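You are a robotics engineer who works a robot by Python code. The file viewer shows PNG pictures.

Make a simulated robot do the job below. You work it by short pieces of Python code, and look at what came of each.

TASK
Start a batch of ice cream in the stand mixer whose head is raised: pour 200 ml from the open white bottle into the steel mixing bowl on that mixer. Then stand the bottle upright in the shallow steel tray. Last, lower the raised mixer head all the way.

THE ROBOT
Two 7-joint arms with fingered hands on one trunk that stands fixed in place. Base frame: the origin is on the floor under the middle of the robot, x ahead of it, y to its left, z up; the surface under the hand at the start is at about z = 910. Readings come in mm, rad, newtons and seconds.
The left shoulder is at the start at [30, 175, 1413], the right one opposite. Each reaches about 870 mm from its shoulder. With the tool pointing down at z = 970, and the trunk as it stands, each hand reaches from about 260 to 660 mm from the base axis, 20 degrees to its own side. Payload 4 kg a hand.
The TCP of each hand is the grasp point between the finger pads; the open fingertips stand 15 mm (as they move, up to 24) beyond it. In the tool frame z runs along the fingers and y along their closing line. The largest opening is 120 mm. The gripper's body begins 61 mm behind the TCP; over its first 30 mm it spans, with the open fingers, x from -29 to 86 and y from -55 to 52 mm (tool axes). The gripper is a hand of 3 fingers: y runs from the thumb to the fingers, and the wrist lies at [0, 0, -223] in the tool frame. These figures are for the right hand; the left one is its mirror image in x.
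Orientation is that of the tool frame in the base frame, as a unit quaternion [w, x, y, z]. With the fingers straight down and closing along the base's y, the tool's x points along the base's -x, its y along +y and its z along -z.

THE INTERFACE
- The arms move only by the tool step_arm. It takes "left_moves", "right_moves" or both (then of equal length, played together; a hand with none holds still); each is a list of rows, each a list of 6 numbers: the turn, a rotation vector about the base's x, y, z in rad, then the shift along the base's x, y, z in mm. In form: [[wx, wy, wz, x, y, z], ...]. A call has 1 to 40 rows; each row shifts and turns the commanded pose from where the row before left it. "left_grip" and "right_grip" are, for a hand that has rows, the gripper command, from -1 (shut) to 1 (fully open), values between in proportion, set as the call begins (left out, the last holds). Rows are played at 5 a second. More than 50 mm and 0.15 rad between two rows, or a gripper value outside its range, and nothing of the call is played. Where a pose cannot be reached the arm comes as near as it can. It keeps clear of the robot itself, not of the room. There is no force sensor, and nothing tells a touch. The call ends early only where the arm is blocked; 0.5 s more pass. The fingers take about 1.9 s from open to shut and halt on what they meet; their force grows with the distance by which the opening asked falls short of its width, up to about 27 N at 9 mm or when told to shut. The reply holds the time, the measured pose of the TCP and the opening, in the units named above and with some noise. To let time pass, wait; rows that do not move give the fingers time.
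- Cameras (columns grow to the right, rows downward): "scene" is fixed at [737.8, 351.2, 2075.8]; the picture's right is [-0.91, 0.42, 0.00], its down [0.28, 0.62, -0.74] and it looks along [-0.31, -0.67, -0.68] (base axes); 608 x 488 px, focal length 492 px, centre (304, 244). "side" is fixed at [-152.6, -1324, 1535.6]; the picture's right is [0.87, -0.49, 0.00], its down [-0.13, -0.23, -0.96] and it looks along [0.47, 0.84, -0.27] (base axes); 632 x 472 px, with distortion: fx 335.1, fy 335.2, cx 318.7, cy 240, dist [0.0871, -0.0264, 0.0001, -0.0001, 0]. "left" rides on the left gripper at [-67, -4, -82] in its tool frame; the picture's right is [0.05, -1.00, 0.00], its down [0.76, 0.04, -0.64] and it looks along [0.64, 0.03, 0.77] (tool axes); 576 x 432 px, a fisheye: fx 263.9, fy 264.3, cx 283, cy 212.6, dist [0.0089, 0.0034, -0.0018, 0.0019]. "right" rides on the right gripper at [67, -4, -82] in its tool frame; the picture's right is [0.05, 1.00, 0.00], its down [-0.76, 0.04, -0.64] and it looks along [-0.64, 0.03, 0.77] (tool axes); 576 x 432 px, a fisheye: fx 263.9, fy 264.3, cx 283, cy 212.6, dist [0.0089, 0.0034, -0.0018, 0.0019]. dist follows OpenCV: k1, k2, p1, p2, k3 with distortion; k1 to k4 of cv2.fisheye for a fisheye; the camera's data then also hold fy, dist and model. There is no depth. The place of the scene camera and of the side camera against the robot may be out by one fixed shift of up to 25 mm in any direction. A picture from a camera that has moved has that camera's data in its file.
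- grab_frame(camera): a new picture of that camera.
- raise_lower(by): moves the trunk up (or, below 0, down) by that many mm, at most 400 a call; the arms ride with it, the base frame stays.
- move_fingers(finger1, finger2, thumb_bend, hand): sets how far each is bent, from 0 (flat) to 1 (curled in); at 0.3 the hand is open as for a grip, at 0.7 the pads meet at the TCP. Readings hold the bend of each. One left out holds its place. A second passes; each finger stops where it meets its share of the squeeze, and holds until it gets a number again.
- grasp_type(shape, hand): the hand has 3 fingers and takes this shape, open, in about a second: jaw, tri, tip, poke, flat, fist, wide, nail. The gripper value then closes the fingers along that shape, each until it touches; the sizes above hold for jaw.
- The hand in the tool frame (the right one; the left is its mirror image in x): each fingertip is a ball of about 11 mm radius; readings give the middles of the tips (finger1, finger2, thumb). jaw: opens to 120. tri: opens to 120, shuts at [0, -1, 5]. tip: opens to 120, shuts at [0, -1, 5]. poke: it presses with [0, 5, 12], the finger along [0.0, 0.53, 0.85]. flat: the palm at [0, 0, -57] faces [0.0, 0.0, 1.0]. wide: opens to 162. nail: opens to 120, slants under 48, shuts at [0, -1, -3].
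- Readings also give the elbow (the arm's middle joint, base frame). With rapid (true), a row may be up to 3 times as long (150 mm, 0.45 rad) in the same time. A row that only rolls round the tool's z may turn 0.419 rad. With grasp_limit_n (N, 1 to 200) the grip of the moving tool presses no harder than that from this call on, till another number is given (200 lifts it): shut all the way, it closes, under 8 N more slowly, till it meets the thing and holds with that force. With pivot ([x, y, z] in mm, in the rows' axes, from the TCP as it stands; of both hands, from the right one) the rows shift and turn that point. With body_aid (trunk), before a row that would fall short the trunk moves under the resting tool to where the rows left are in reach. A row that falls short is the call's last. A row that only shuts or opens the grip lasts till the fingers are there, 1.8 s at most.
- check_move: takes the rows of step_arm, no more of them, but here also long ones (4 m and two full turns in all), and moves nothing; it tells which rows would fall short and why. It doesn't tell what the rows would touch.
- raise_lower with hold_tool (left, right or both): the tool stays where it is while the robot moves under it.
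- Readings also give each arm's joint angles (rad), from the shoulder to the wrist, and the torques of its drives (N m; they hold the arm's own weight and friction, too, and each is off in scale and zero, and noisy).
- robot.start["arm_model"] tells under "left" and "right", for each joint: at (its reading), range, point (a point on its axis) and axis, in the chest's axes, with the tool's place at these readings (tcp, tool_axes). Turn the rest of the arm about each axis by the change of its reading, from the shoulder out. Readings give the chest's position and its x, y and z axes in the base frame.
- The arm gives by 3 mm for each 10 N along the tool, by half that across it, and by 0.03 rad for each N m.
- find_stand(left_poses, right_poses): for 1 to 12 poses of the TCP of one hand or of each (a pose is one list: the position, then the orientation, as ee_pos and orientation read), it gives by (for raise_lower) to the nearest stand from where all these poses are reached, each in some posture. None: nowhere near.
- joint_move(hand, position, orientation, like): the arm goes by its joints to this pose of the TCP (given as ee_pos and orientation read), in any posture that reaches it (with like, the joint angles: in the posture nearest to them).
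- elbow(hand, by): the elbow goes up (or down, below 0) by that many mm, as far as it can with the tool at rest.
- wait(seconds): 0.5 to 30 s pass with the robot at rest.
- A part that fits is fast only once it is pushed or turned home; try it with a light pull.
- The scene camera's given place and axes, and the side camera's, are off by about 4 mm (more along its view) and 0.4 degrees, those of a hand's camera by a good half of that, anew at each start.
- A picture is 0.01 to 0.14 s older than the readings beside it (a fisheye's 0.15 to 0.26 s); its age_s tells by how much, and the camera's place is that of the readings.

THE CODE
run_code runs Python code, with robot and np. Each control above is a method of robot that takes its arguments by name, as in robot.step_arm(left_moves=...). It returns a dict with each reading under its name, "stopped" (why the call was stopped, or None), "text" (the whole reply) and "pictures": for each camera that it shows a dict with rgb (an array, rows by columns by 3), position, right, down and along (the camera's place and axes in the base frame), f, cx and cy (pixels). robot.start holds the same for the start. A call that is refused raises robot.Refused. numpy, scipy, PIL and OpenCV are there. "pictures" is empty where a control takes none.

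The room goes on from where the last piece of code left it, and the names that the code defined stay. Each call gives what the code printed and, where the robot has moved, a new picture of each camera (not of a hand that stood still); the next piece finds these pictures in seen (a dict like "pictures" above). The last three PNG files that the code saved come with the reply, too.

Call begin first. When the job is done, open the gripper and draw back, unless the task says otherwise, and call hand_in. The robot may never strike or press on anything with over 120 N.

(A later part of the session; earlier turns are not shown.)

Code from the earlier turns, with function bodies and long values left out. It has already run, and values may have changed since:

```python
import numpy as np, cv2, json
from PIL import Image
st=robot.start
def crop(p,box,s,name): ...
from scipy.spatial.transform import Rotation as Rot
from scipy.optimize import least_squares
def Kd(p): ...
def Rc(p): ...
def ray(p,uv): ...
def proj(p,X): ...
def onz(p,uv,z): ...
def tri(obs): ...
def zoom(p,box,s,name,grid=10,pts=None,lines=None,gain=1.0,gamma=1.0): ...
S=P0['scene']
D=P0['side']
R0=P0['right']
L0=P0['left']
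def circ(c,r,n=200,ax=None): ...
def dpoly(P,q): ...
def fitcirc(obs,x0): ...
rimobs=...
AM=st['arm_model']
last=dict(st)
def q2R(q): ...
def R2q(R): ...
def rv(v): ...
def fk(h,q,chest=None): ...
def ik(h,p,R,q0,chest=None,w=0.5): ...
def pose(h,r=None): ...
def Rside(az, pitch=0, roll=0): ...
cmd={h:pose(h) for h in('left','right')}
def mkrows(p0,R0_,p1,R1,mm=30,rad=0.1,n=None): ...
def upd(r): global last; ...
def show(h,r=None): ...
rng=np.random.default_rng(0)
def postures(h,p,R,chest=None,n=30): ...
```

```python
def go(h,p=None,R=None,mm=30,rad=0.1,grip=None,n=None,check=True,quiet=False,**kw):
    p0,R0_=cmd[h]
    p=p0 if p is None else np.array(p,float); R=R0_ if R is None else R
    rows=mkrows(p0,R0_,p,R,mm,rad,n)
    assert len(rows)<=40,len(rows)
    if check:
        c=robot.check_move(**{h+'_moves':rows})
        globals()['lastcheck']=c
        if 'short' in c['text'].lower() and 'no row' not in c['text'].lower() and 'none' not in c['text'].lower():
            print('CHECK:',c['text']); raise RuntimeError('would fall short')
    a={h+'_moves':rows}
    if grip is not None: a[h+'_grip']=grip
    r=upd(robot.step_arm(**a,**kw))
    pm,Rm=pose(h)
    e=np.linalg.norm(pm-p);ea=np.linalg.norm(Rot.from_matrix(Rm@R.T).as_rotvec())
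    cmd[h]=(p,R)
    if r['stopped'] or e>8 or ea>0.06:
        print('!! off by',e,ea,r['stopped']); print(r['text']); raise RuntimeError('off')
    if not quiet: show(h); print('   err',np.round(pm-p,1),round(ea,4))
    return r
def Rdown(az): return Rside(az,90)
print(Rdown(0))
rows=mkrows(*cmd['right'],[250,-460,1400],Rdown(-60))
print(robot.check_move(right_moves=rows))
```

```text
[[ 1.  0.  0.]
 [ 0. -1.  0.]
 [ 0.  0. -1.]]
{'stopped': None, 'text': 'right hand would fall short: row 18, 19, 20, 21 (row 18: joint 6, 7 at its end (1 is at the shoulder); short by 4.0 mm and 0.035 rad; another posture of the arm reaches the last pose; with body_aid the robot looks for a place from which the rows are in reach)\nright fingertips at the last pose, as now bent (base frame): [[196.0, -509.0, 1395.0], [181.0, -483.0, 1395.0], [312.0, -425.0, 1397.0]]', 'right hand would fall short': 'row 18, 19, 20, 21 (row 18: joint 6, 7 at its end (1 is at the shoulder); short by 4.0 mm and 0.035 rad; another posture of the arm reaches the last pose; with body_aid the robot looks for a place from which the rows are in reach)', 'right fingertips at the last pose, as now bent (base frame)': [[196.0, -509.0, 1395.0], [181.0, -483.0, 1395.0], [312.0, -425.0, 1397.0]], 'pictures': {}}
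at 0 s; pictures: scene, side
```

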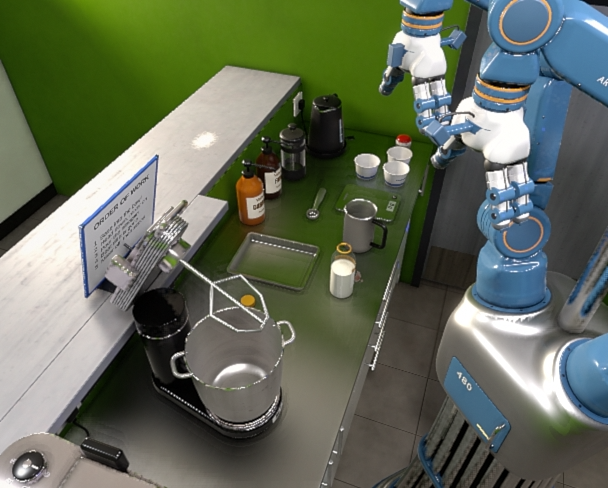

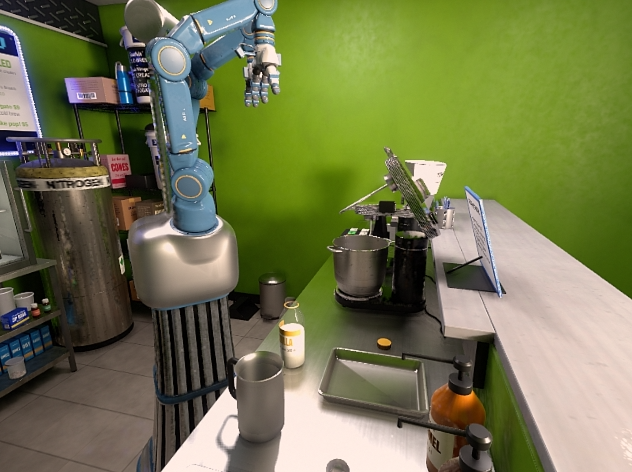

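```python
def chk(h,rows,**kw):
    c=robot.check_move(**{h+'_moves':rows},**kw)
    bad=[k for k in c if 'fall short' in k]
    return (not bad),c['text']
def go(h,p=None,R=None,mm=30,rad=0.1,grip=None,n=None,check=True,quiet=False,**kw):
    p0,R0_=cmd[h]
    p=p0 if p is None else np.array(p,float); R=R0_ if R is None else R
    rows=mkrows(p0,R0_,p,R,mm,rad,n)
    assert len(rows)<=40,len(rows)
    if check:
        ok,t=chk(h,rows)
        if not ok: print('CHECK:',t); raise RuntimeError('would fall short')
    a={h+'_moves':rows}
    if grip is not None: a[h+'_grip']=grip
    r=upd(robot.step_arm(**a,**kw))
    pm,Rm=pose(h)
    e=np.linalg.norm(pm-p);ea=np.linalg.norm(Rot.from_matrix(Rm@R.T).as_rotvec())
    cmd[h]=(p,R)
    if r['stopped'] or e>8 or ea>0.06:
        print('!! off by',e,ea,r['stopped']); print(r['text']); raise RuntimeError('off')
    if not quiet: show(h); print('   err',np.round(pm-p,1),round(ea,4))
    return r
V={}
def snap(cam,name=None):
    r=robot.grab_frame(camera=cam); p=r['pictures'][cam]
    if name: V[name]=p
    return p
V['R0']=R0;V['L0']=L0
r=go('right',[340,-330,1560],Rdown(180))
print(r['text'])
robot.wait(seconds=0.5)
snap('right','R1')
r=go('right',[340,-380,1420],Rdown(170))
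robot.wait(seconds=0.5)
snap('right','R2')
zoom(V['R1'],(100,0,460,340),2.8,'a.png',grid=20)
zoom(V['R2'],(100,0,460,340),2.8,'b.png',grid=20)
```

```text
t 1.9 right pos [340.3, -330.7, 1560.8] q [0.0, 0.0, 1.0, 0.0] w 120.1 bend [0.3, 0.3, 0.3] 
   joints [0.449, -0.087, 0.346, 1.55, -0.319, 1.634, -1.702] elbow [38.4, -279.2, 1732.0] chest 1412.3 stopped None
   err [ 0.3 -0.7  0.8] 0.0
clock: 1.9
left_ee_pos: [305.7, -48.5, 1673.7]
left_orientation: [0.0, -0.001, 1.0, 0.0]
left_gripper_width: 119.9
left_shape: jaw
left_bend: [0.3, 0.3, 0.3]
left_fingertips: [[-14.7, 71.3, 5.0], [15.4, 70.5, 4.8], [-0.3, -71.8, 3.0]]
left_joint angles: [-1.216, 0.461, -0.499, 0.96, -0.047, 2.009, 2.292]
left_joint torques: [-1.58, -7.86, -0.88, -6.88, 0.08, -0.04, -0.05]
left_elbow: [108.9, 120.7, 1733.8]
right_ee_pos: [340.3, -330.7, 1560.8]
right_orientation: [0.0, 0.0, 1.0, 0.0]
right_gripper_width: 120.1
right_shape: jaw
right_bend: [0.3, 0.3, 0.3]
right_fingertips: [[15.3, 70.2, 5.3], [-15.0, 69.5, 5.6], [-0.7, -72.0, 2.6]]
right_joint angles: [0.449, -0.087, 0.346, 1.55, -0.319, 1.634, -1.702]
right_joint torques: [-2.35, -8.43, 2.24, -5.61, 0.0, -0.08, 0.04]
right_elbow: [38.4, -279.2, 1732.0]
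right joints allow a turn about the tool's z of: [4.712, -1.222]
trunk travel left (down, up): [-475.0, 65.0]
chest position: [0.3, -1.0, 1412.3]
chest axes: [[1.0, -0.0002, 0.0001], [0.0002, 1.0, -0.0002], [-0.0001, 0.0002, 1.0]]
t 3.9 right pos [339.4, -380.2, 1423.0] q [0.0, 0.085, 0.996, 0.001] w 120.1 bend [0.3, 0.3, 0.3] 
   joints [0.552, -0.037, 0.19, 1.869, -0.344, 1.203, -1.653] elbow [52.6, -295.0, 1726.1] chest 1412.3 stopped None
   err [-0.6 -0.2  3. ] 0.0047
at 4 s; pictures: scene, right, side, a.png, b.png
```

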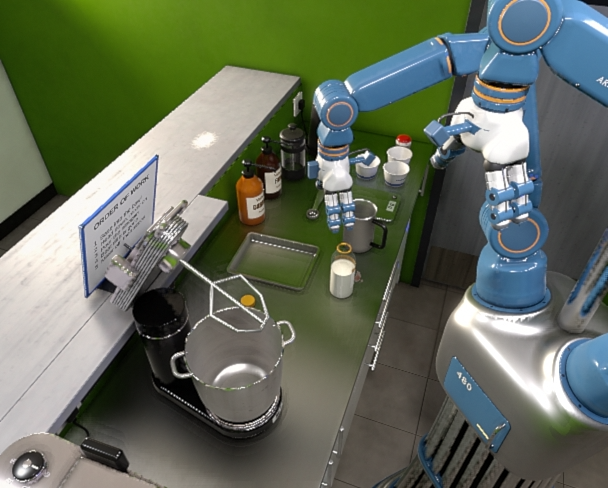

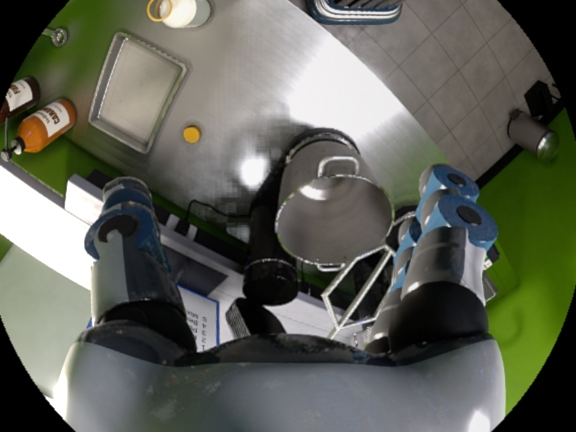

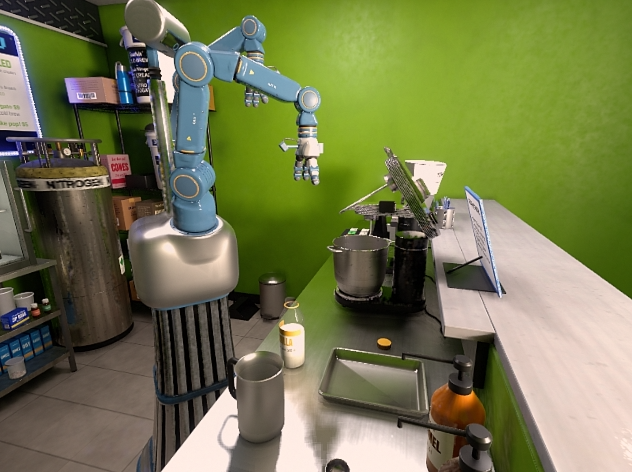

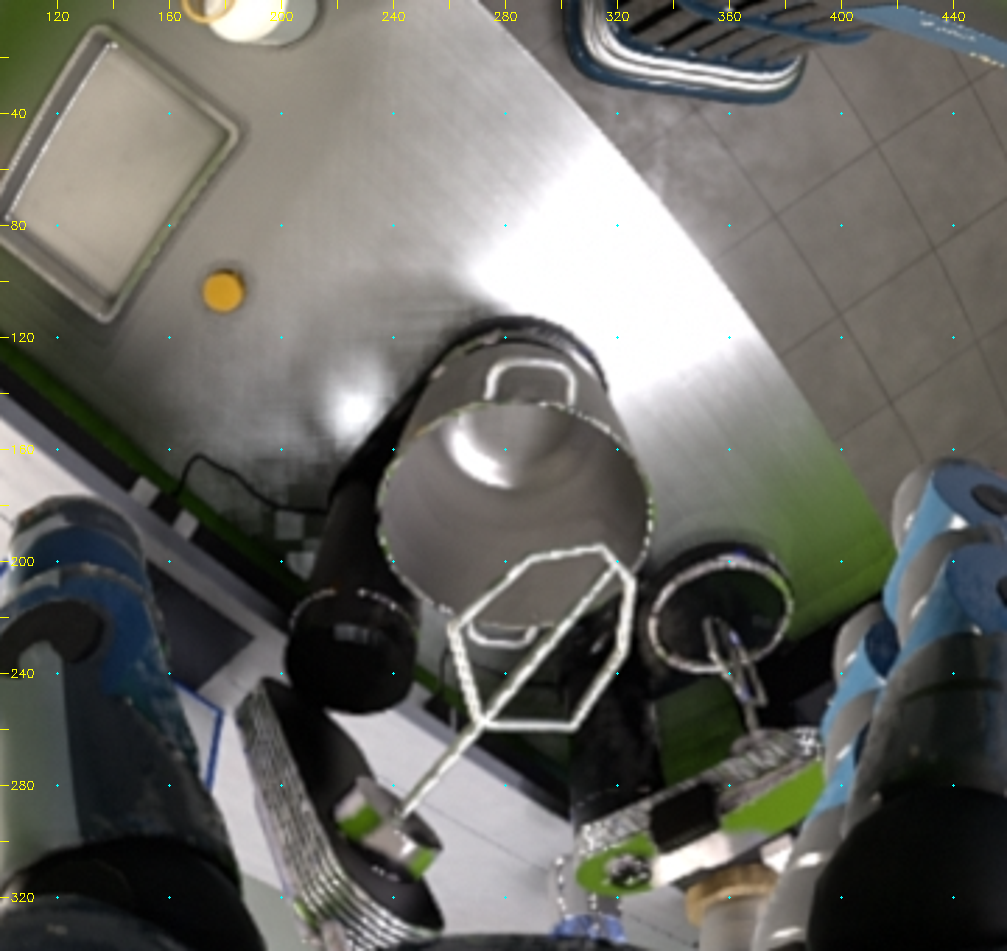

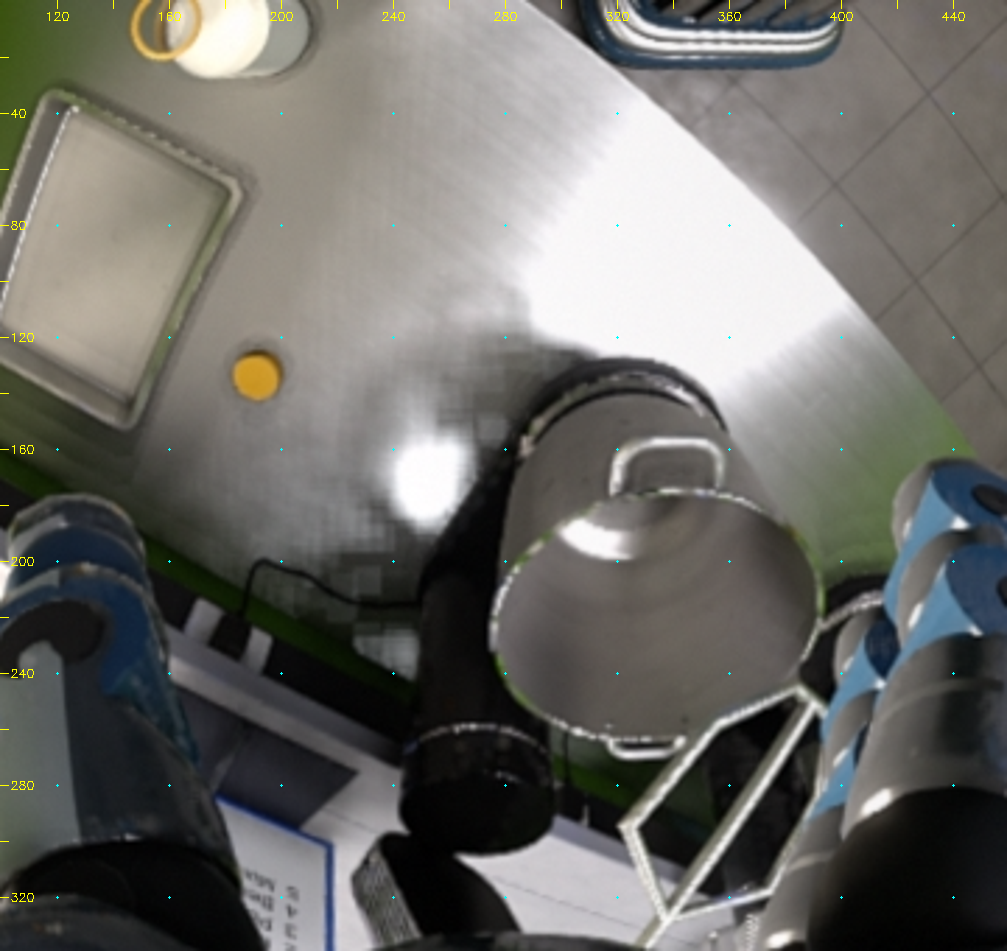

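```python
r=go('right',[260,-470,1330],Rdown(120))
robot.wait(seconds=0.5);snap('right','R3')
r=go('right',[130,-520,1290],Rdown(60))
robot.wait(seconds=0.5);snap('right','R4')
zoom(V['R3'],(0,0,576,340),1.9,'a.png',grid=20)
zoom(V['R4'],(0,0,576,340),1.9,'b.png',grid=20)
```

```text
t 6.7 right pos [259.0, -470.7, 1331.0] q [-0.002, 0.502, 0.865, 0.001] w 120.1 bend [0.3, 0.3, 0.3] 
   joints [0.754, -0.012, -0.031, 2.03, -0.314, 0.901, -1.136] elbow [51.4, -309.7, 1715.8] chest 1412.3 stopped None
   err [-1.  -0.7  1. ] 0.0063
t 9.7 right pos [128.7, -521.1, 1289.9] q [0.001, 0.865, 0.501, 0.001] w 120.1 bend [0.3, 0.3, 0.3] 
   joints [0.97, -0.044, -0.267, 2.138, -0.183, 0.717, -0.602] elbow [35.6, -307.0, 1721.0] chest 1412.3 stopped None
   err [-1.3 -1.1 -0.1] 0.004
at 10 s; pictures: scene, right, side, a.png, b.png
```

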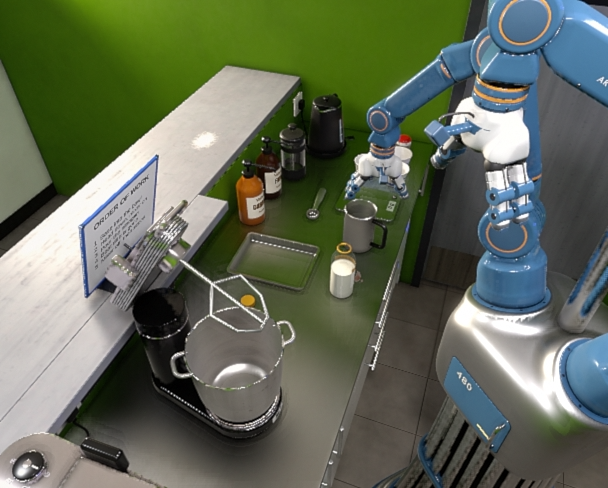

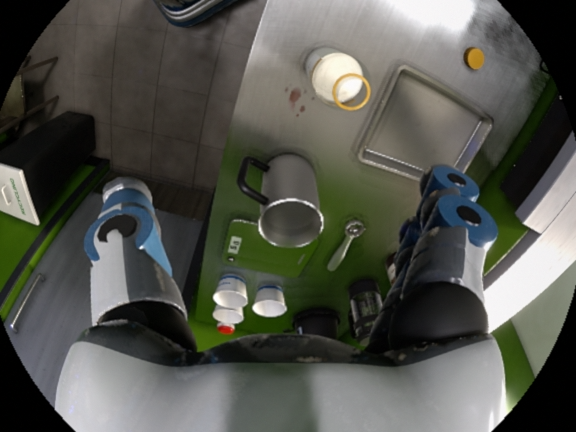

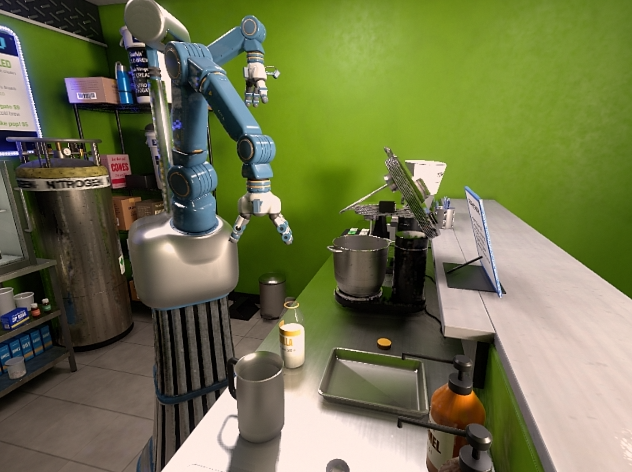

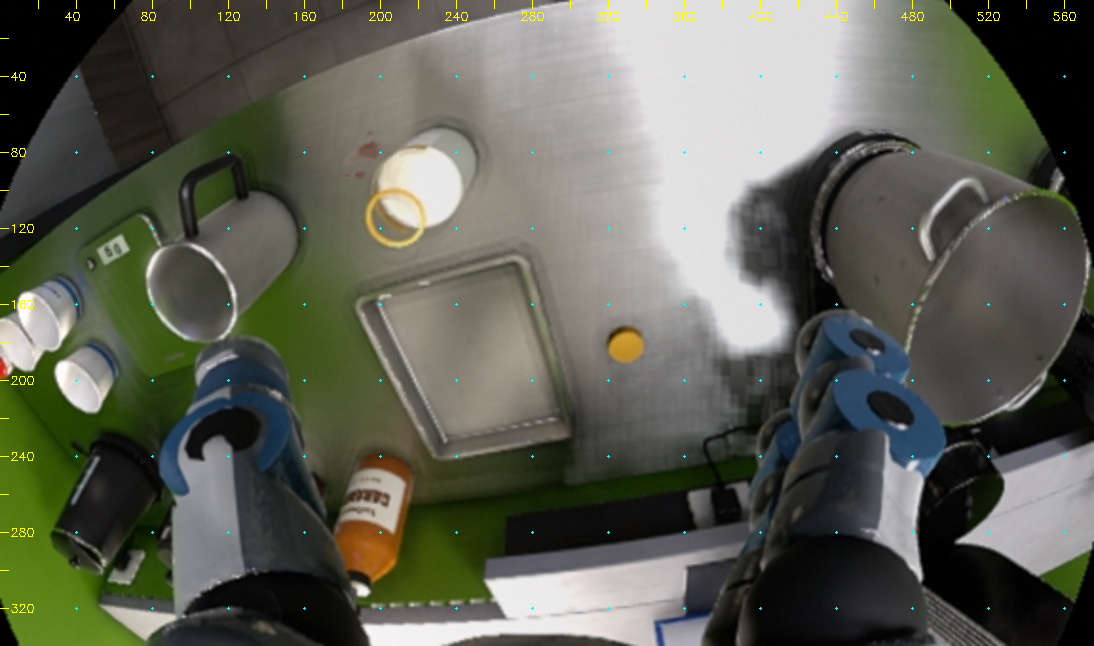

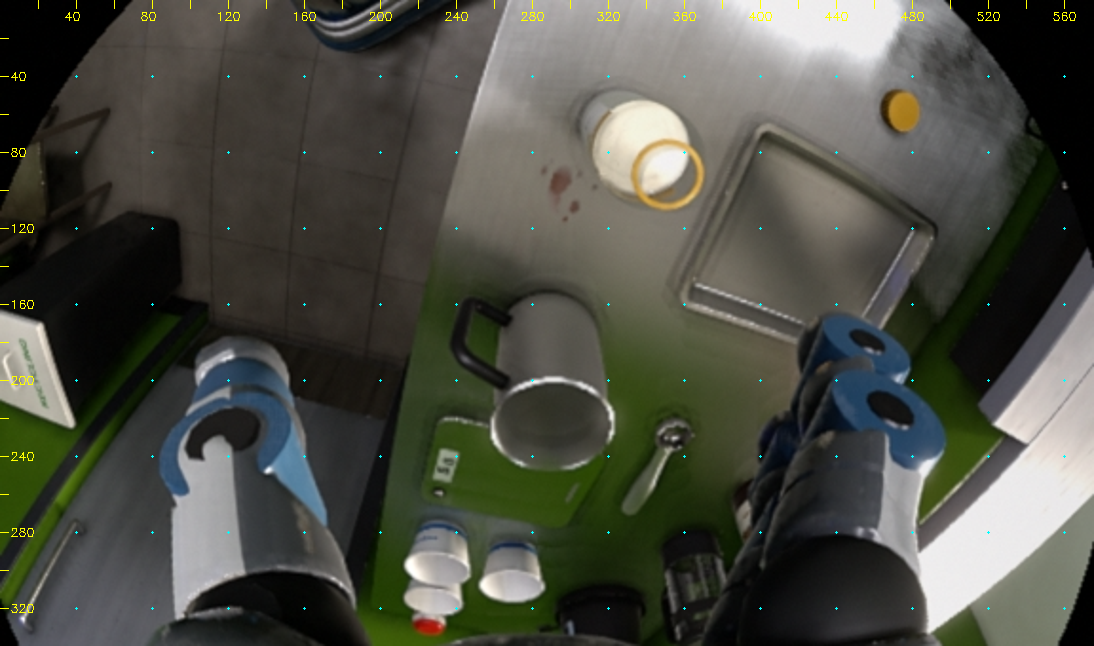

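```python
B=np.array([201,-541.])
def dirv(az): return np.array([np.cos(np.radians(az)),np.sin(np.radians(az)),0])
def best(h,p,R,chest,n=10,sign=-1):
    o=[a for a in postures(h,p,R,chest,n) if a[1][5]*sign>0 and a[2][2]>p[2]+100]
    return o[0] if o else None
for cz in (1412,1312,1212):
  for az in (-35,-50,-65):
    for nm,p in [('pre',np.r_[B,1000]-100*dirv(az)),('grasp',np.r_[B,1000])]:
        o=best('right',p,Rside(az),[0.7,-1.2,cz],8)
        print(cz,az,nm,'wrist',(p-223*dirv(az)).round(), None if o is None else ('%.2f'%o[0],o[1],o[2].round()))
```

```text
1412 -35 pre wrist [ -64. -356. 1000.] ('0.08', array([ 2.167,  1.556,  0.285,  1.779, -1.564, -1.483,  1.09 ]), array([-148., -430., 1288.]))
1412 -35 grasp wrist [  18. -413. 1000.] ('0.41', array([ 1.845,  1.488,  0.255,  1.705, -1.246, -1.543,  1.152]), array([ -51., -479., 1294.]))
1412 -50 pre wrist [  -7. -294. 1000.] ('0.00', array([ 1.771,  1.606,  0.041,  1.904, -1.045, -2.007,  0.989]), array([ -34., -465., 1256.]))
1412 -50 grasp wrist [  58. -370. 1000.] ('0.25', array([ 2.001,  1.627,  0.484,  1.792, -1.162, -1.495,  0.898]), array([ -92., -447., 1259.]))
1412 -65 pre wrist [  64. -248. 1000.] ('0.11', array([ 2.008,  1.801,  0.365,  1.947, -1.114, -1.896,  0.674]), array([ -92., -413., 1210.]))
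1412 -65 grasp wrist [ 107. -339. 1000.] ('0.10', array([ 1.702,  1.6  ,  0.34 ,  1.821, -0.703, -1.903,  0.956]), array([  -1., -472., 1258.]))
1312 -35 pre wrist [ -64. -356. 1000.] None
1312 -35 grasp wrist [  18. -413. 1000.] ('0.34', array([ 1.91 ,  1.213,  0.309,  2.058, -1.217, -1.536,  1.075]), array([ -67., -495., 1286.]))
1312 -50 pre wrist [  -7. -294. 1000.] ('0.16', array([ 2.014,  1.385,  0.205,  2.272, -1.236, -1.846,  0.773]), array([-106., -471., 1233.]))
1312 -50 grasp wrist [  58. -370. 1000.] ('0.11', array([ 0.328,  1.953, -1.012,  2.149,  0.855, -1.857,  2.765]), array([ 306., -246., 1136.]))
1312 -65 pre wrist [  64. -248. 1000.] ('0.00', array([ 2.004,  1.59 ,  0.374,  2.32 , -1.099, -2.007,  0.519]), array([ -97., -451., 1169.]))
1312 -65 grasp wrist [ 107. -339. 1000.] ('0.13', array([ 0.431,  1.606, -0.725,  2.18 ,  0.779, -1.874,  2.404]), array([ 322., -313., 1221.]))
1212 -35 pre wrist [ -64. -356. 1000.] ('0.14', array([-0.315, -1.323, -2.285,  2.423, -1.69 , -0.87 ,  1.046]), array([-273., -316., 1224.]))
1212 -35 grasp wrist [  18. -413. 1000.] ('0.06', array([ 1.382,  0.878, -0.24 ,  2.334, -0.942, -1.951,  1.344]), array([  74., -498., 1292.]))
1212 -50 pre wrist [  -7. -294. 1000.] None
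1212 -50 grasp wrist [  58. -370. 1000.] ('0.13', array([ 2.116,  1.1  ,  0.636,  2.438, -0.936, -1.553,  0.773]), array([-112., -478., 1235.]))
1212 -65 pre wrist [  64. -248. 1000.] None
1212 -65 grasp wrist [ 107. -339. 1000.] ('0.00', array([ 0.45 ,  1.251, -0.734,  2.475,  0.548, -2.007,  2.293]), array([ 312., -356., 1231.]))
at 10 s; pictures: none, as the robot has not moved
```

```python
def path(h,wps,mm=30,rad=0.1):
    p0,R0_=cmd[h];rows=[]
    for p,R in wps:
        p=np.array(p,float);rows+=mkrows(p0,R0_,p,R,mm,rad);p0,R0_=p,R
    return rows
AZ=-38
wps=[([170,-510,1270],Rdown(AZ)),([125,-481,1180],Rside(AZ,45)),(np.r_[B,1065]-120*dirv(AZ),Rside(AZ,0))]
rows=path('right',wps,40,0.14);print(len(rows))
ok,t=chk('right',rows);print(t)
if ok:
    go('right',*wps[0]);robot.wait(seconds=0.5);snap('right','R5')
    go('right',*wps[1]);robot.wait(seconds=0.5);snap('right','R6')
```

```text
25
right hand would fall short: row 17, 18, 19, 20, 21, 22, 23, 24, 25 (row 17: joint 4 at its end (1 is at the shoulder); short by 5.0 mm and 0.035 rad; another posture of the arm reaches the last pose; with body_aid the robot looks for a place from which the rows are in reach)
right fingertips at the last pose, as now bent (base frame): [[67.0, -525.0, 1082.0], [67.0, -525.0, 1052.0], [153.0, -412.0, 1067.0]]
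at 10 s; pictures: scene, side
```

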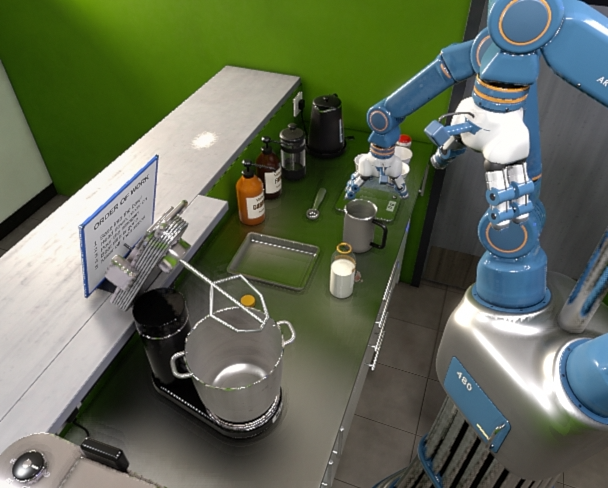

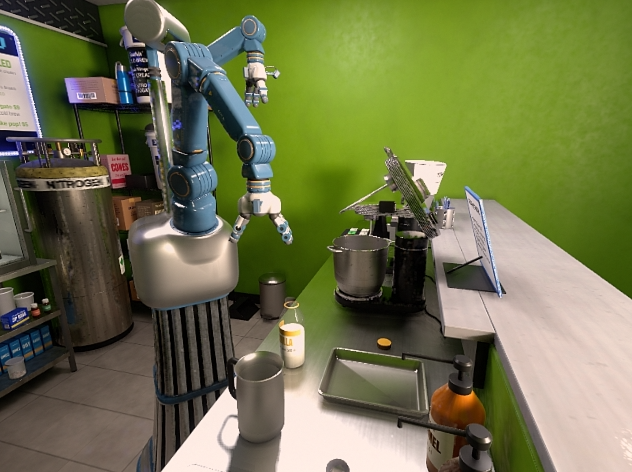

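```python
wps=[([170,-540,1260],Rdown(-15)),([135,-525,1185],Rside(-10,45)),([100,-480,1085],Rside(-25,10)),(np.r_[B,1060]-115*dirv(AZ),Rside(AZ,0))]
rows=path('right',wps,40,0.14);print(len(rows))
ok,t=chk('right',rows);print(t)
if ok:
    go('right',*wps[0]);robot.wait(seconds=0.5);snap('right','R5')
    go('right',*wps[1]);robot.wait(seconds=0.5);snap('right','R6')
```

```text
24
every row is in reach
right fingertips at the last pose, as now bent (base frame): [[71.0, -528.0, 1077.0], [71.0, -528.0, 1047.0], [157.0, -415.0, 1062.0]]
t 13.4 right pos [171.2, -538.8, 1261.9] q [0.0, 0.991, -0.133, 0.0] w 120.1 bend [0.3, 0.3, 0.3] 
   joints [0.89, 0.103, -0.284, 2.04, -0.164, 0.684, 0.78] elbow [62.7, -346.0, 1701.1] chest 1412.3 stopped None
   err [1.2 1.2 1.9] 0.005
t 15.9 right pos [134.1, -524.4, 1187.3] q [0.034, 0.92, -0.081, 0.381] w 120.1 bend [0.3, 0.3, 0.3] 
   joints [1.641, 0.363, -0.094, 2.285, 1.484, 0.873, -1.374] elbow [17.4, -419.7, 1640.6] chest 1414.4 stopped None
   err [-0.9  0.6  2.3] 0.0017
at 16 s; pictures: scene, right, side
```

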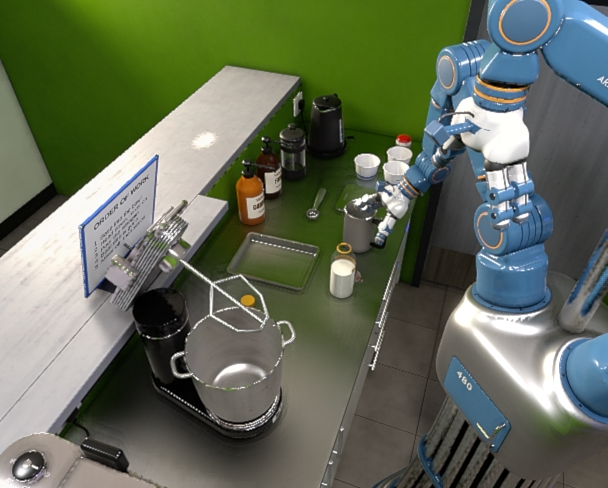

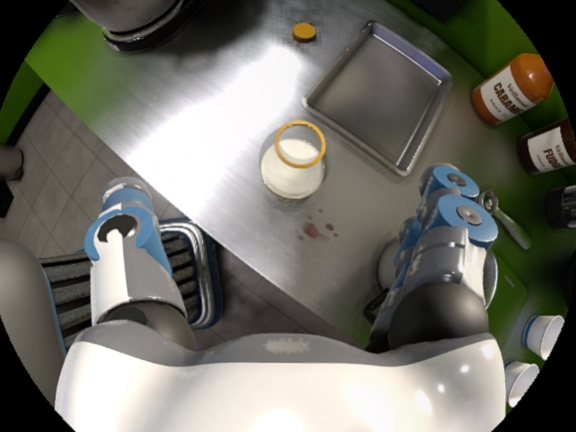

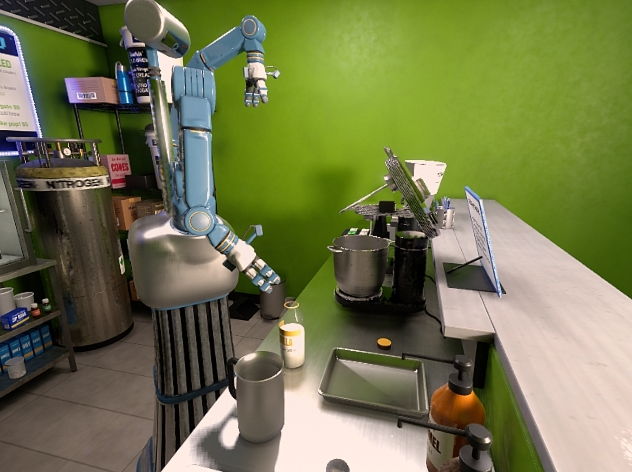

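```python
go('right',[170,-550,1290],Rdown(-15))
q0=np.array(last['right_joint angles'])
T1=(np.array([210,-580,1250.]),Rside(-35,25))
q1,e=ik('right',*T1,np.array([1.3,0.6,0,2.2,-0.8,-0.9,1.0]));print(q1,e)
for s in np.linspace(0,1,9):
    P,R,pts,_=fk('right',q0+(q1-q0)*s);print(P.round(),R[:,2],pts[3].round())
```

```text
t 18.4 right pos [171.1, -549.7, 1293.6] q [0.002, 0.991, -0.13, 0.0] w 120.1 bend [0.3, 0.3, 0.3] 
   joints [1.052, 0.059, -0.105, 1.981, -0.188, 0.785, 0.787] elbow [53.5, -336.9, 1706.9] chest 1414.4 stopped None
   err [1.1 0.3 3.6] 0.0041
[ 1.511  0.336 -0.012  2.411 -0.927 -1.097  1.602] 0.001494141756658741
[ 171. -550. 1294.] [ 0.002 -0.003 -1.   ] [  54. -336. 1708.]
[ 162. -581. 1268.] [ 0.023 -0.153 -0.988] [  57. -346. 1702.]
[ 158. -604. 1249.] [ 0.072 -0.284 -0.956] [  58. -356. 1695.]
[ 158. -621. 1235.] [ 0.148 -0.39  -0.909] [  58. -367. 1689.]
[ 164. -628. 1225.] [ 0.25  -0.469 -0.847] [  57. -377. 1681.]
[ 175. -627. 1222.] [ 0.37  -0.518 -0.771] [  54. -387. 1674.]
[ 187. -618. 1224.] [ 0.501 -0.539 -0.677] [  50. -397. 1666.]
[ 200. -601. 1233.] [ 0.629 -0.537 -0.562] [  45. -406. 1658.]
[ 210. -580. 1250.] [ 0.742 -0.52  -0.423] [  38. -415. 1649.]
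at 18 s; pictures: scene, right, side
```

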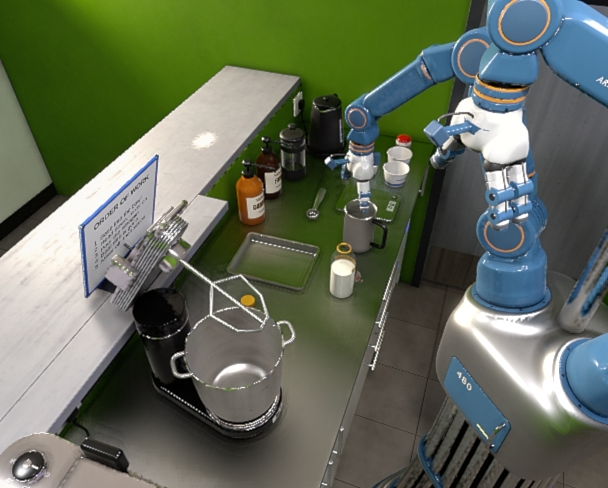

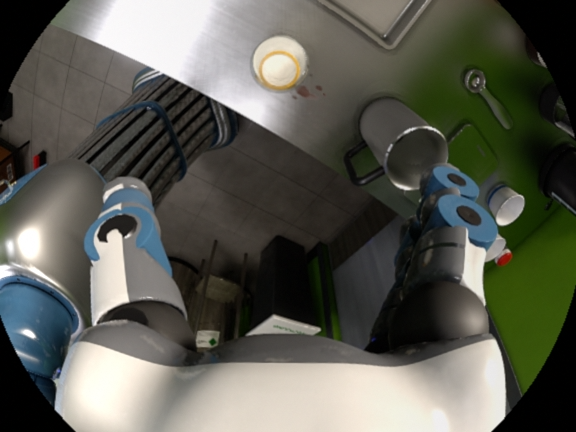

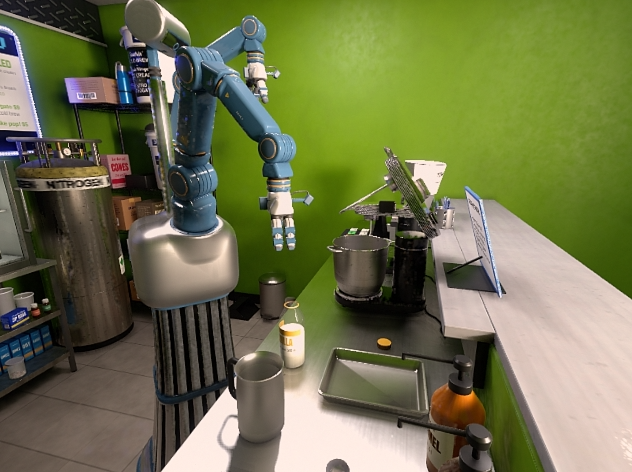

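```python
snap('right','R7')
def jmove(h,p,R,like):
    r=upd(robot.joint_move(hand=h,position=[float(x) for x in p],orientation=R2q(R),like=[float(x) for x in like]))
    cmd[h]=(np.array(p,float),R); show(h); print('   err',np.round(pose(h)[0]-p,1)); return r
jmove('right',*T1,q1)
robot.wait(seconds=0.5);snap('right','R8')
wps=[([135,-510,1175],Rside(-30,15)),([105,-478,1100],Rside(-32,5)),(np.r_[B,1060]-115*dirv(AZ),Rside(AZ,0))]
rows=path('right',wps,40,0.14);print(len(rows))
ok,t=chk('right',rows);print(t)
```

```text
t 21.3 right pos [210.5, -579.2, 1250.1] q [0.163, 0.803, -0.253, 0.514] w 120.1 bend [0.3, 0.3, 0.3] 
   joints [1.508, 0.335, -0.012, 2.41, -0.923, -1.098, 1.602] elbow [38.9, -415.2, 1646.7] chest 1413.9 stopped None
   err [0.5 0.8 0.1]
9
every row is in reach
right fingertips at the last pose, as now bent (base frame): [[71.0, -528.0, 1075.0], [71.0, -528.0, 1045.0], [157.0, -415.0, 1060.0]]
at 22 s; pictures: scene, right, side
```

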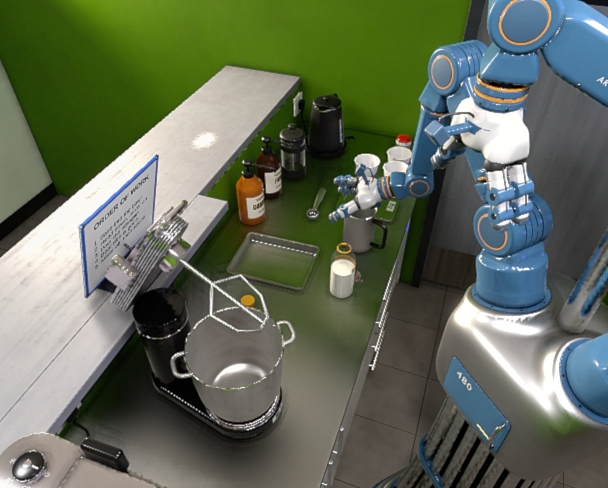

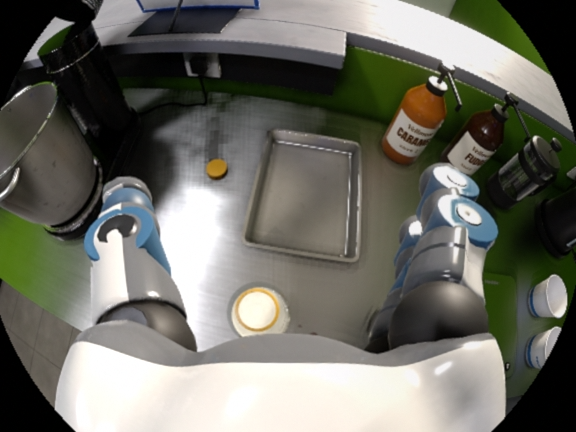

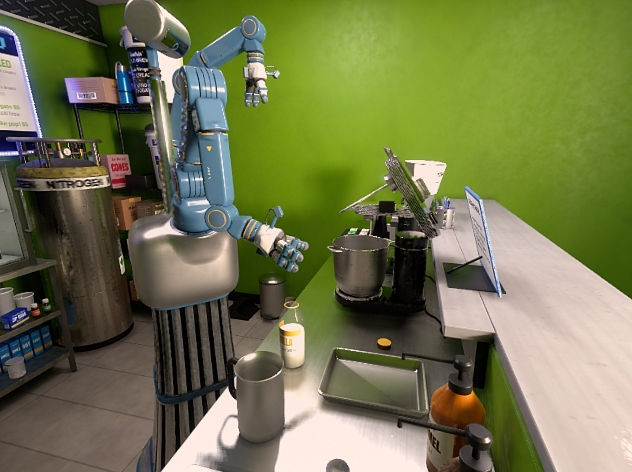

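```python
for i,w in enumerate(wps):
    go('right',*w);robot.wait(seconds=0.5);snap('right','R%d'%(9+i))
zoom(V['R11'],(180,0,400,280),4,'a.png',grid=10)
zoom(V['R10'],(180,20,400,300),4,'b.png',grid=10)
```

```text
t 23.3 right pos [135.1, -510.8, 1174.1] q [0.157, 0.766, -0.208, 0.588] w 120.1 bend [0.3, 0.3, 0.3] 
   joints [1.738, 0.77, -0.126, 2.396, -1.253, -1.583, 1.281] elbow [-15.4, -487.1, 1528.3] chest 1413.9 stopped None
   err [ 0.1 -0.8 -0.9] 0.0055
t 24.8 right pos [105.8, -477.9, 1099.1] q [0.185, 0.708, -0.204, 0.65] w 120.1 bend [0.3, 0.3, 0.3] 
   joints [1.873, 1.176, -0.082, 2.162, -1.384, -1.784, 1.098] elbow [-68.3, -492.5, 1396.3] chest 1412.4 stopped None
   err [ 0.8  0.1 -0.9] 0.0034
t 26.1 right pos [110.1, -470.3, 1059.0] q [0.229, 0.667, -0.232, 0.67] w 120.1 bend [0.3, 0.3, 0.3] 
   joints [1.95, 1.377, 0.037, 2.039, -1.367, -1.813, 1.014] elbow [-91.3, -476.9, 1332.2] chest 1410.6 stopped None
   err [-0.3 -0.1 -1. ] 0.0061
at 27 s; pictures: scene, right, side, a.png, b.png
```

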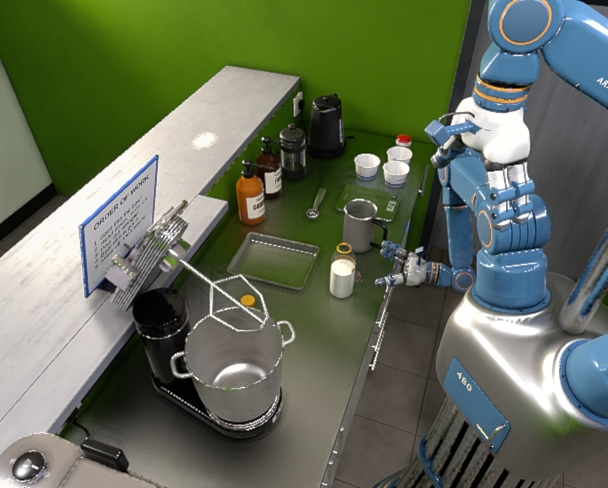

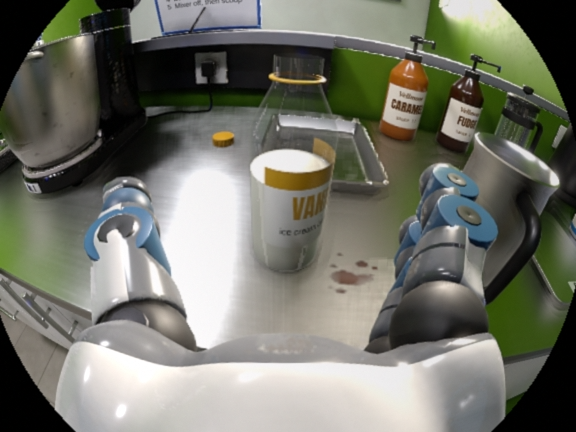

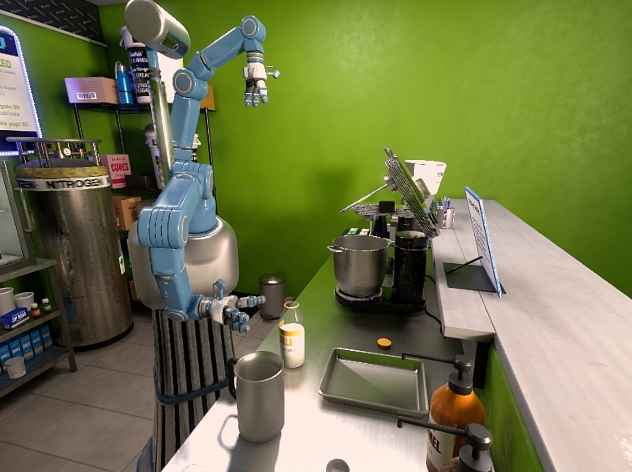

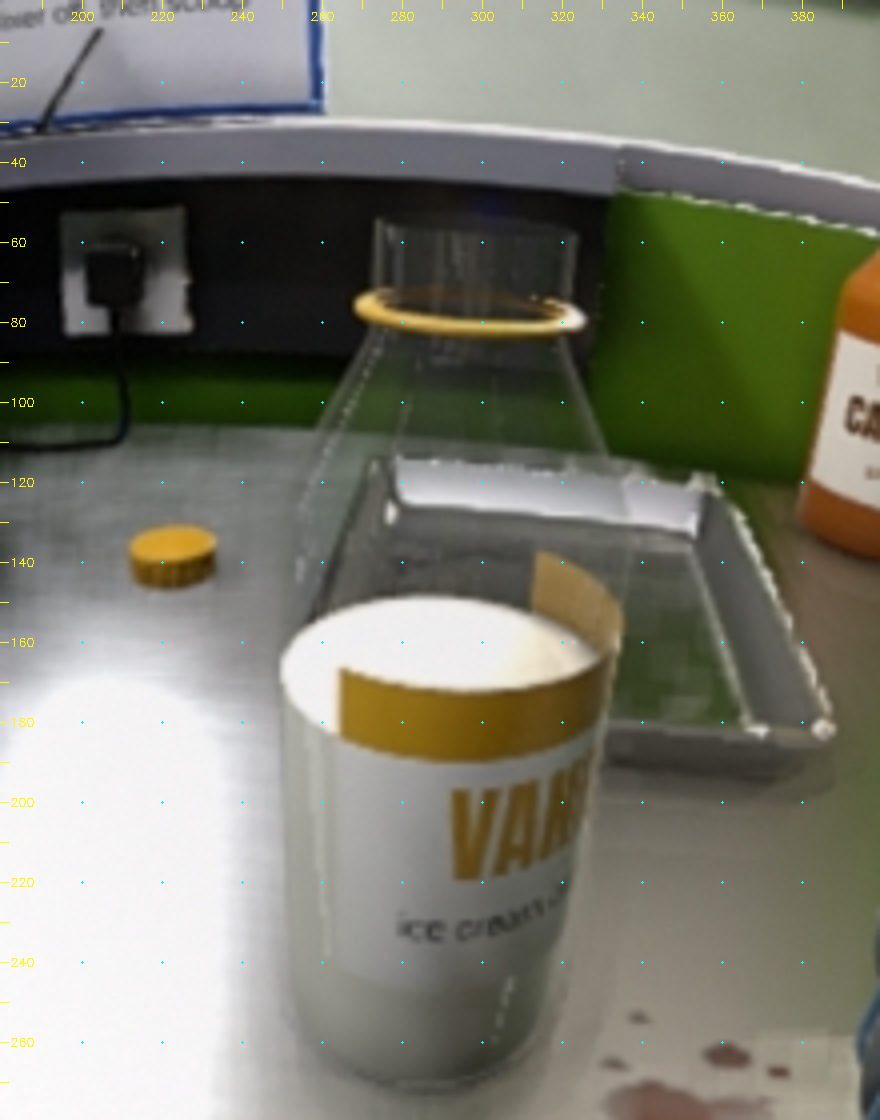

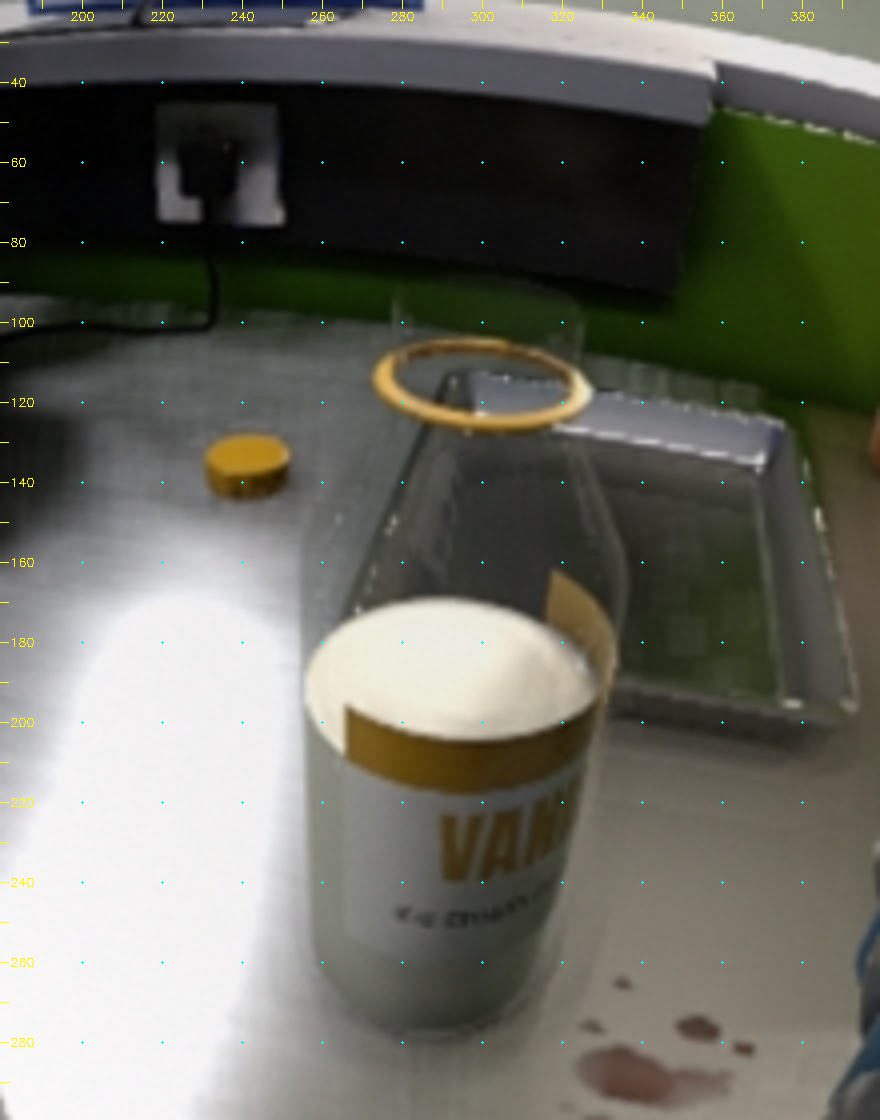

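```python
from scipy.ndimage import map_coordinates, gaussian_filter
V['S0']=S;V['D0']=D
def yel(p):
    a=p['rgb'].astype(float); return np.clip((a[...,0]-a[...,2])/(a[...,0]+a[...,2]+40),0,1)*(a[...,0]>a[...,1])
def samp(img,uv): return map_coordinates(img,[uv[...,1],uv[...,0]],order=1,mode='nearest')
def ringpts(p,c,r,w=4,n=36):
    Y=yel(p);P=proj(p,circ(c,r,n+1))[:-1]
    T=np.roll(P,-1,0)-np.roll(P,1,0);N=np.c_[T[:,1],-T[:,0]];N/=np.linalg.norm(N,axis=1)[:,None]
    s=np.linspace(-w,w,33);out=[]
    for a,b in zip(P,N):
        y=samp(Y,a+s[:,None]*b)
        if y.max()<0.2 or y[0]>0.5*y.max() or y[-1]>0.5*y.max(): continue
        ww=np.clip(y-0.5*y.max(),0,None); out.append(a+b*(ww*s).sum()/ww.sum())
    return np.array(out)
ringc={'R0':(172,37),'R2':(159,9),'R3':(208,114),'R4':(351,92),'R6':(300,145),'R7':(280,70),'R8':(258,310),'R10':(300,115.5),'R11':(296.5,77)}
X,res=tri([(V[k],v) for k,v in ringc.items()]);print(X,res)
c=X;r=20.
for it in range(3):
    RP={k:ringpts(V[k],c,r,w=5 if k not in('R0',) else 3) for k in ['R0','R2','R3','R4','R5','R6','R7','R8','R9','R10']}
    x,f=fitcirc([(V[k],v) for k,v in RP.items() if len(v)],np.r_[c,r]);c,r=x[:3],x[3]
    print(x,np.sqrt((f**2).mean()),{k:len(v) for k,v in RP.items()})
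ims=[]
for k in ['R3','R4','R5','R6','R7','R8','R9','R10','R11']:
    u,v=proj(V[k],c).round().astype(int)
    ims.append(zoom(V[k],(u-45,v-45,u+45,v+45),4,None,grid=0,lines=[proj(V[k],circ(c,r))]))
Image.fromarray(np.vstack([np.hstack(ims[i*3:i*3+3]) for i in range(3)])).save('a.png')
```

```text
[ 197.72  -552.201 1089.716] [[0.6, -2.3], [0.2, -3.4], [-0.5, -2.3], [2.9, -2.9], [2.3, -3.3], [-0.7, -5.6], [0.4, -3.0], [1.6, -0.8], [2.6, -0.4]]
[ 196.695 -551.104 1090.107   19.634] 1.264466583047955 {'R0': 0, 'R2': 24, 'R3': 18, 'R4': 17, 'R5': 9, 'R6': 24, 'R7': 10, 'R8': 25, 'R9': 12, 'R10': 30}
[ 195.912 -550.191 1090.561   19.296] 1.1511185393458032 {'R0': 0, 'R2': 22, 'R3': 11, 'R4': 21, 'R5': 12, 'R6': 36, 'R7': 14, 'R8': 34, 'R9': 22, 'R10': 31}
[ 195.51  -549.807 1090.847   19.091] 1.1995242588162127 {'R0': 0, 'R2': 20, 'R3': 9, 'R4': 24, 'R5': 19, 'R6': 36, 'R7': 19, 'R8': 34, 'R9': 27, 'R10': 31}
at 27 s; pictures: a.png
```

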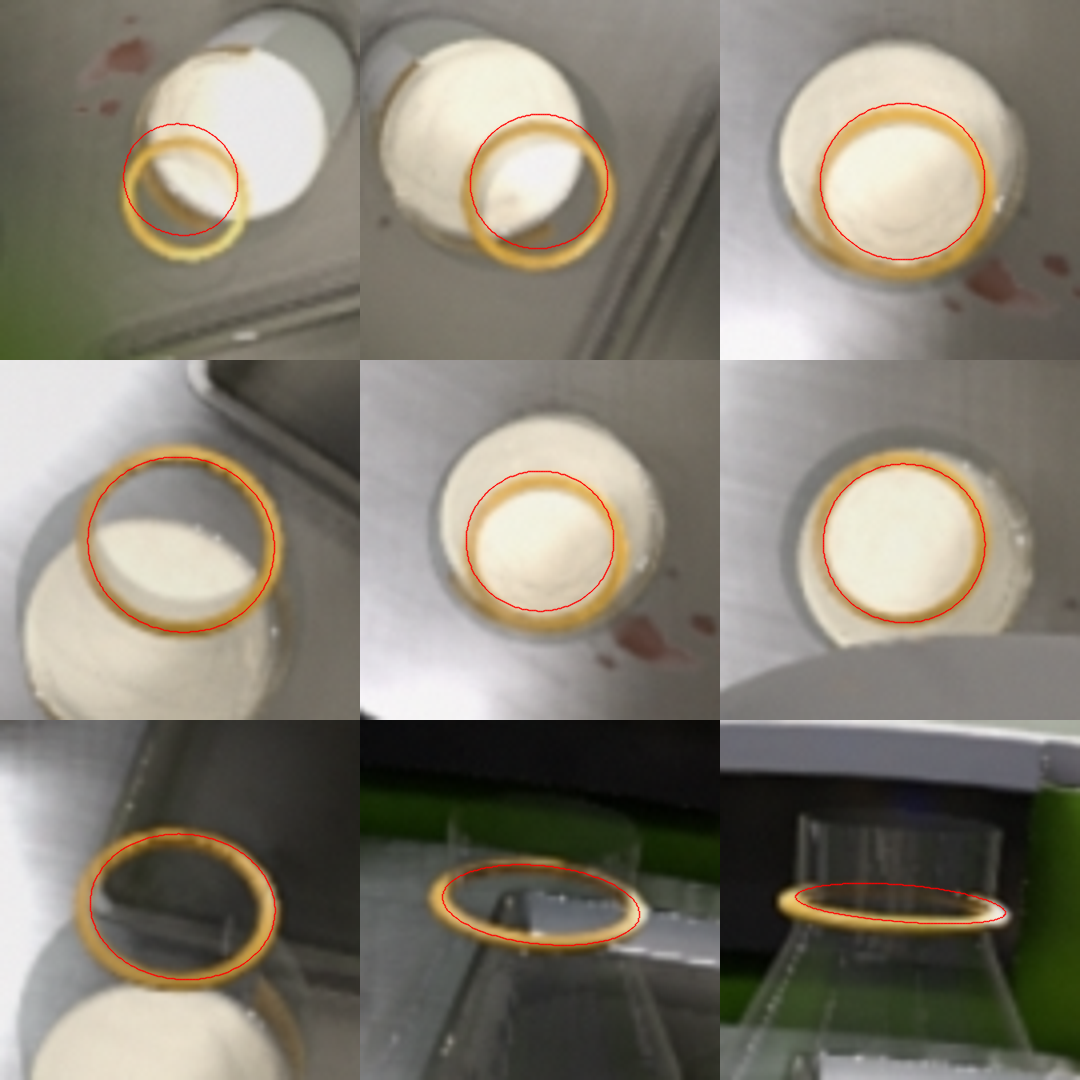

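```python
def sheet(X,keys,name,hw=30,s=4,cols=4,cams=None,**kw):
    ims=[]
    for k in keys:
        p=(cams or V)[k];u,v=proj(p,X).round().astype(int)
        H,W=p['rgb'].shape[:2]
        if not(0<=u<W and 0<=v<H): continue
        im=zoom(p,(u-hw,v-hw,u+hw,v+hw),s,None,grid=5,pts=[proj(p,X)],**kw)
        cv2.putText(im,k,(im.shape[1]-50,im.shape[0]-8),0,0.6,(0,255,0),2);ims.append(im)
    while len(ims)%cols: ims.append(ims[0]*0)
    Image.fromarray(np.vstack([np.hstack(ims[i:i+cols]) for i in range(0,len(ims),cols)])).save(name)
keys=['R%d'%i for i in range(12)]
X,res=tri([(V['R11'],(361,263.5)),(V['R10'],(354,276.5)),(V['R6'],(330,227))]);print(X,res)
sheet(X,keys,'a.png',hw=25,s=6)
X,res=tri([(V['R11'],(222.5,135.5)),(V['R10'],(241.5,133.5)),(V['R3'],(329,182)),(V['R8'],(217,167.5))]);print(X,res)
sheet(X,keys+['S0','D0','L0'],'b.png',hw=20,s=7)
```

```text
[ 126.621 -602.966  909.919] [[0.9, 0.0], [-0.1, 0.2], [-0.4, -0.5]]
[ 483.203 -624.015  920.214] [[0.8, -0.1], [0.3, -0.3], [0.3, -1.9], [0.0, -1.6]]
at 27 s; pictures: a.png, b.png
```

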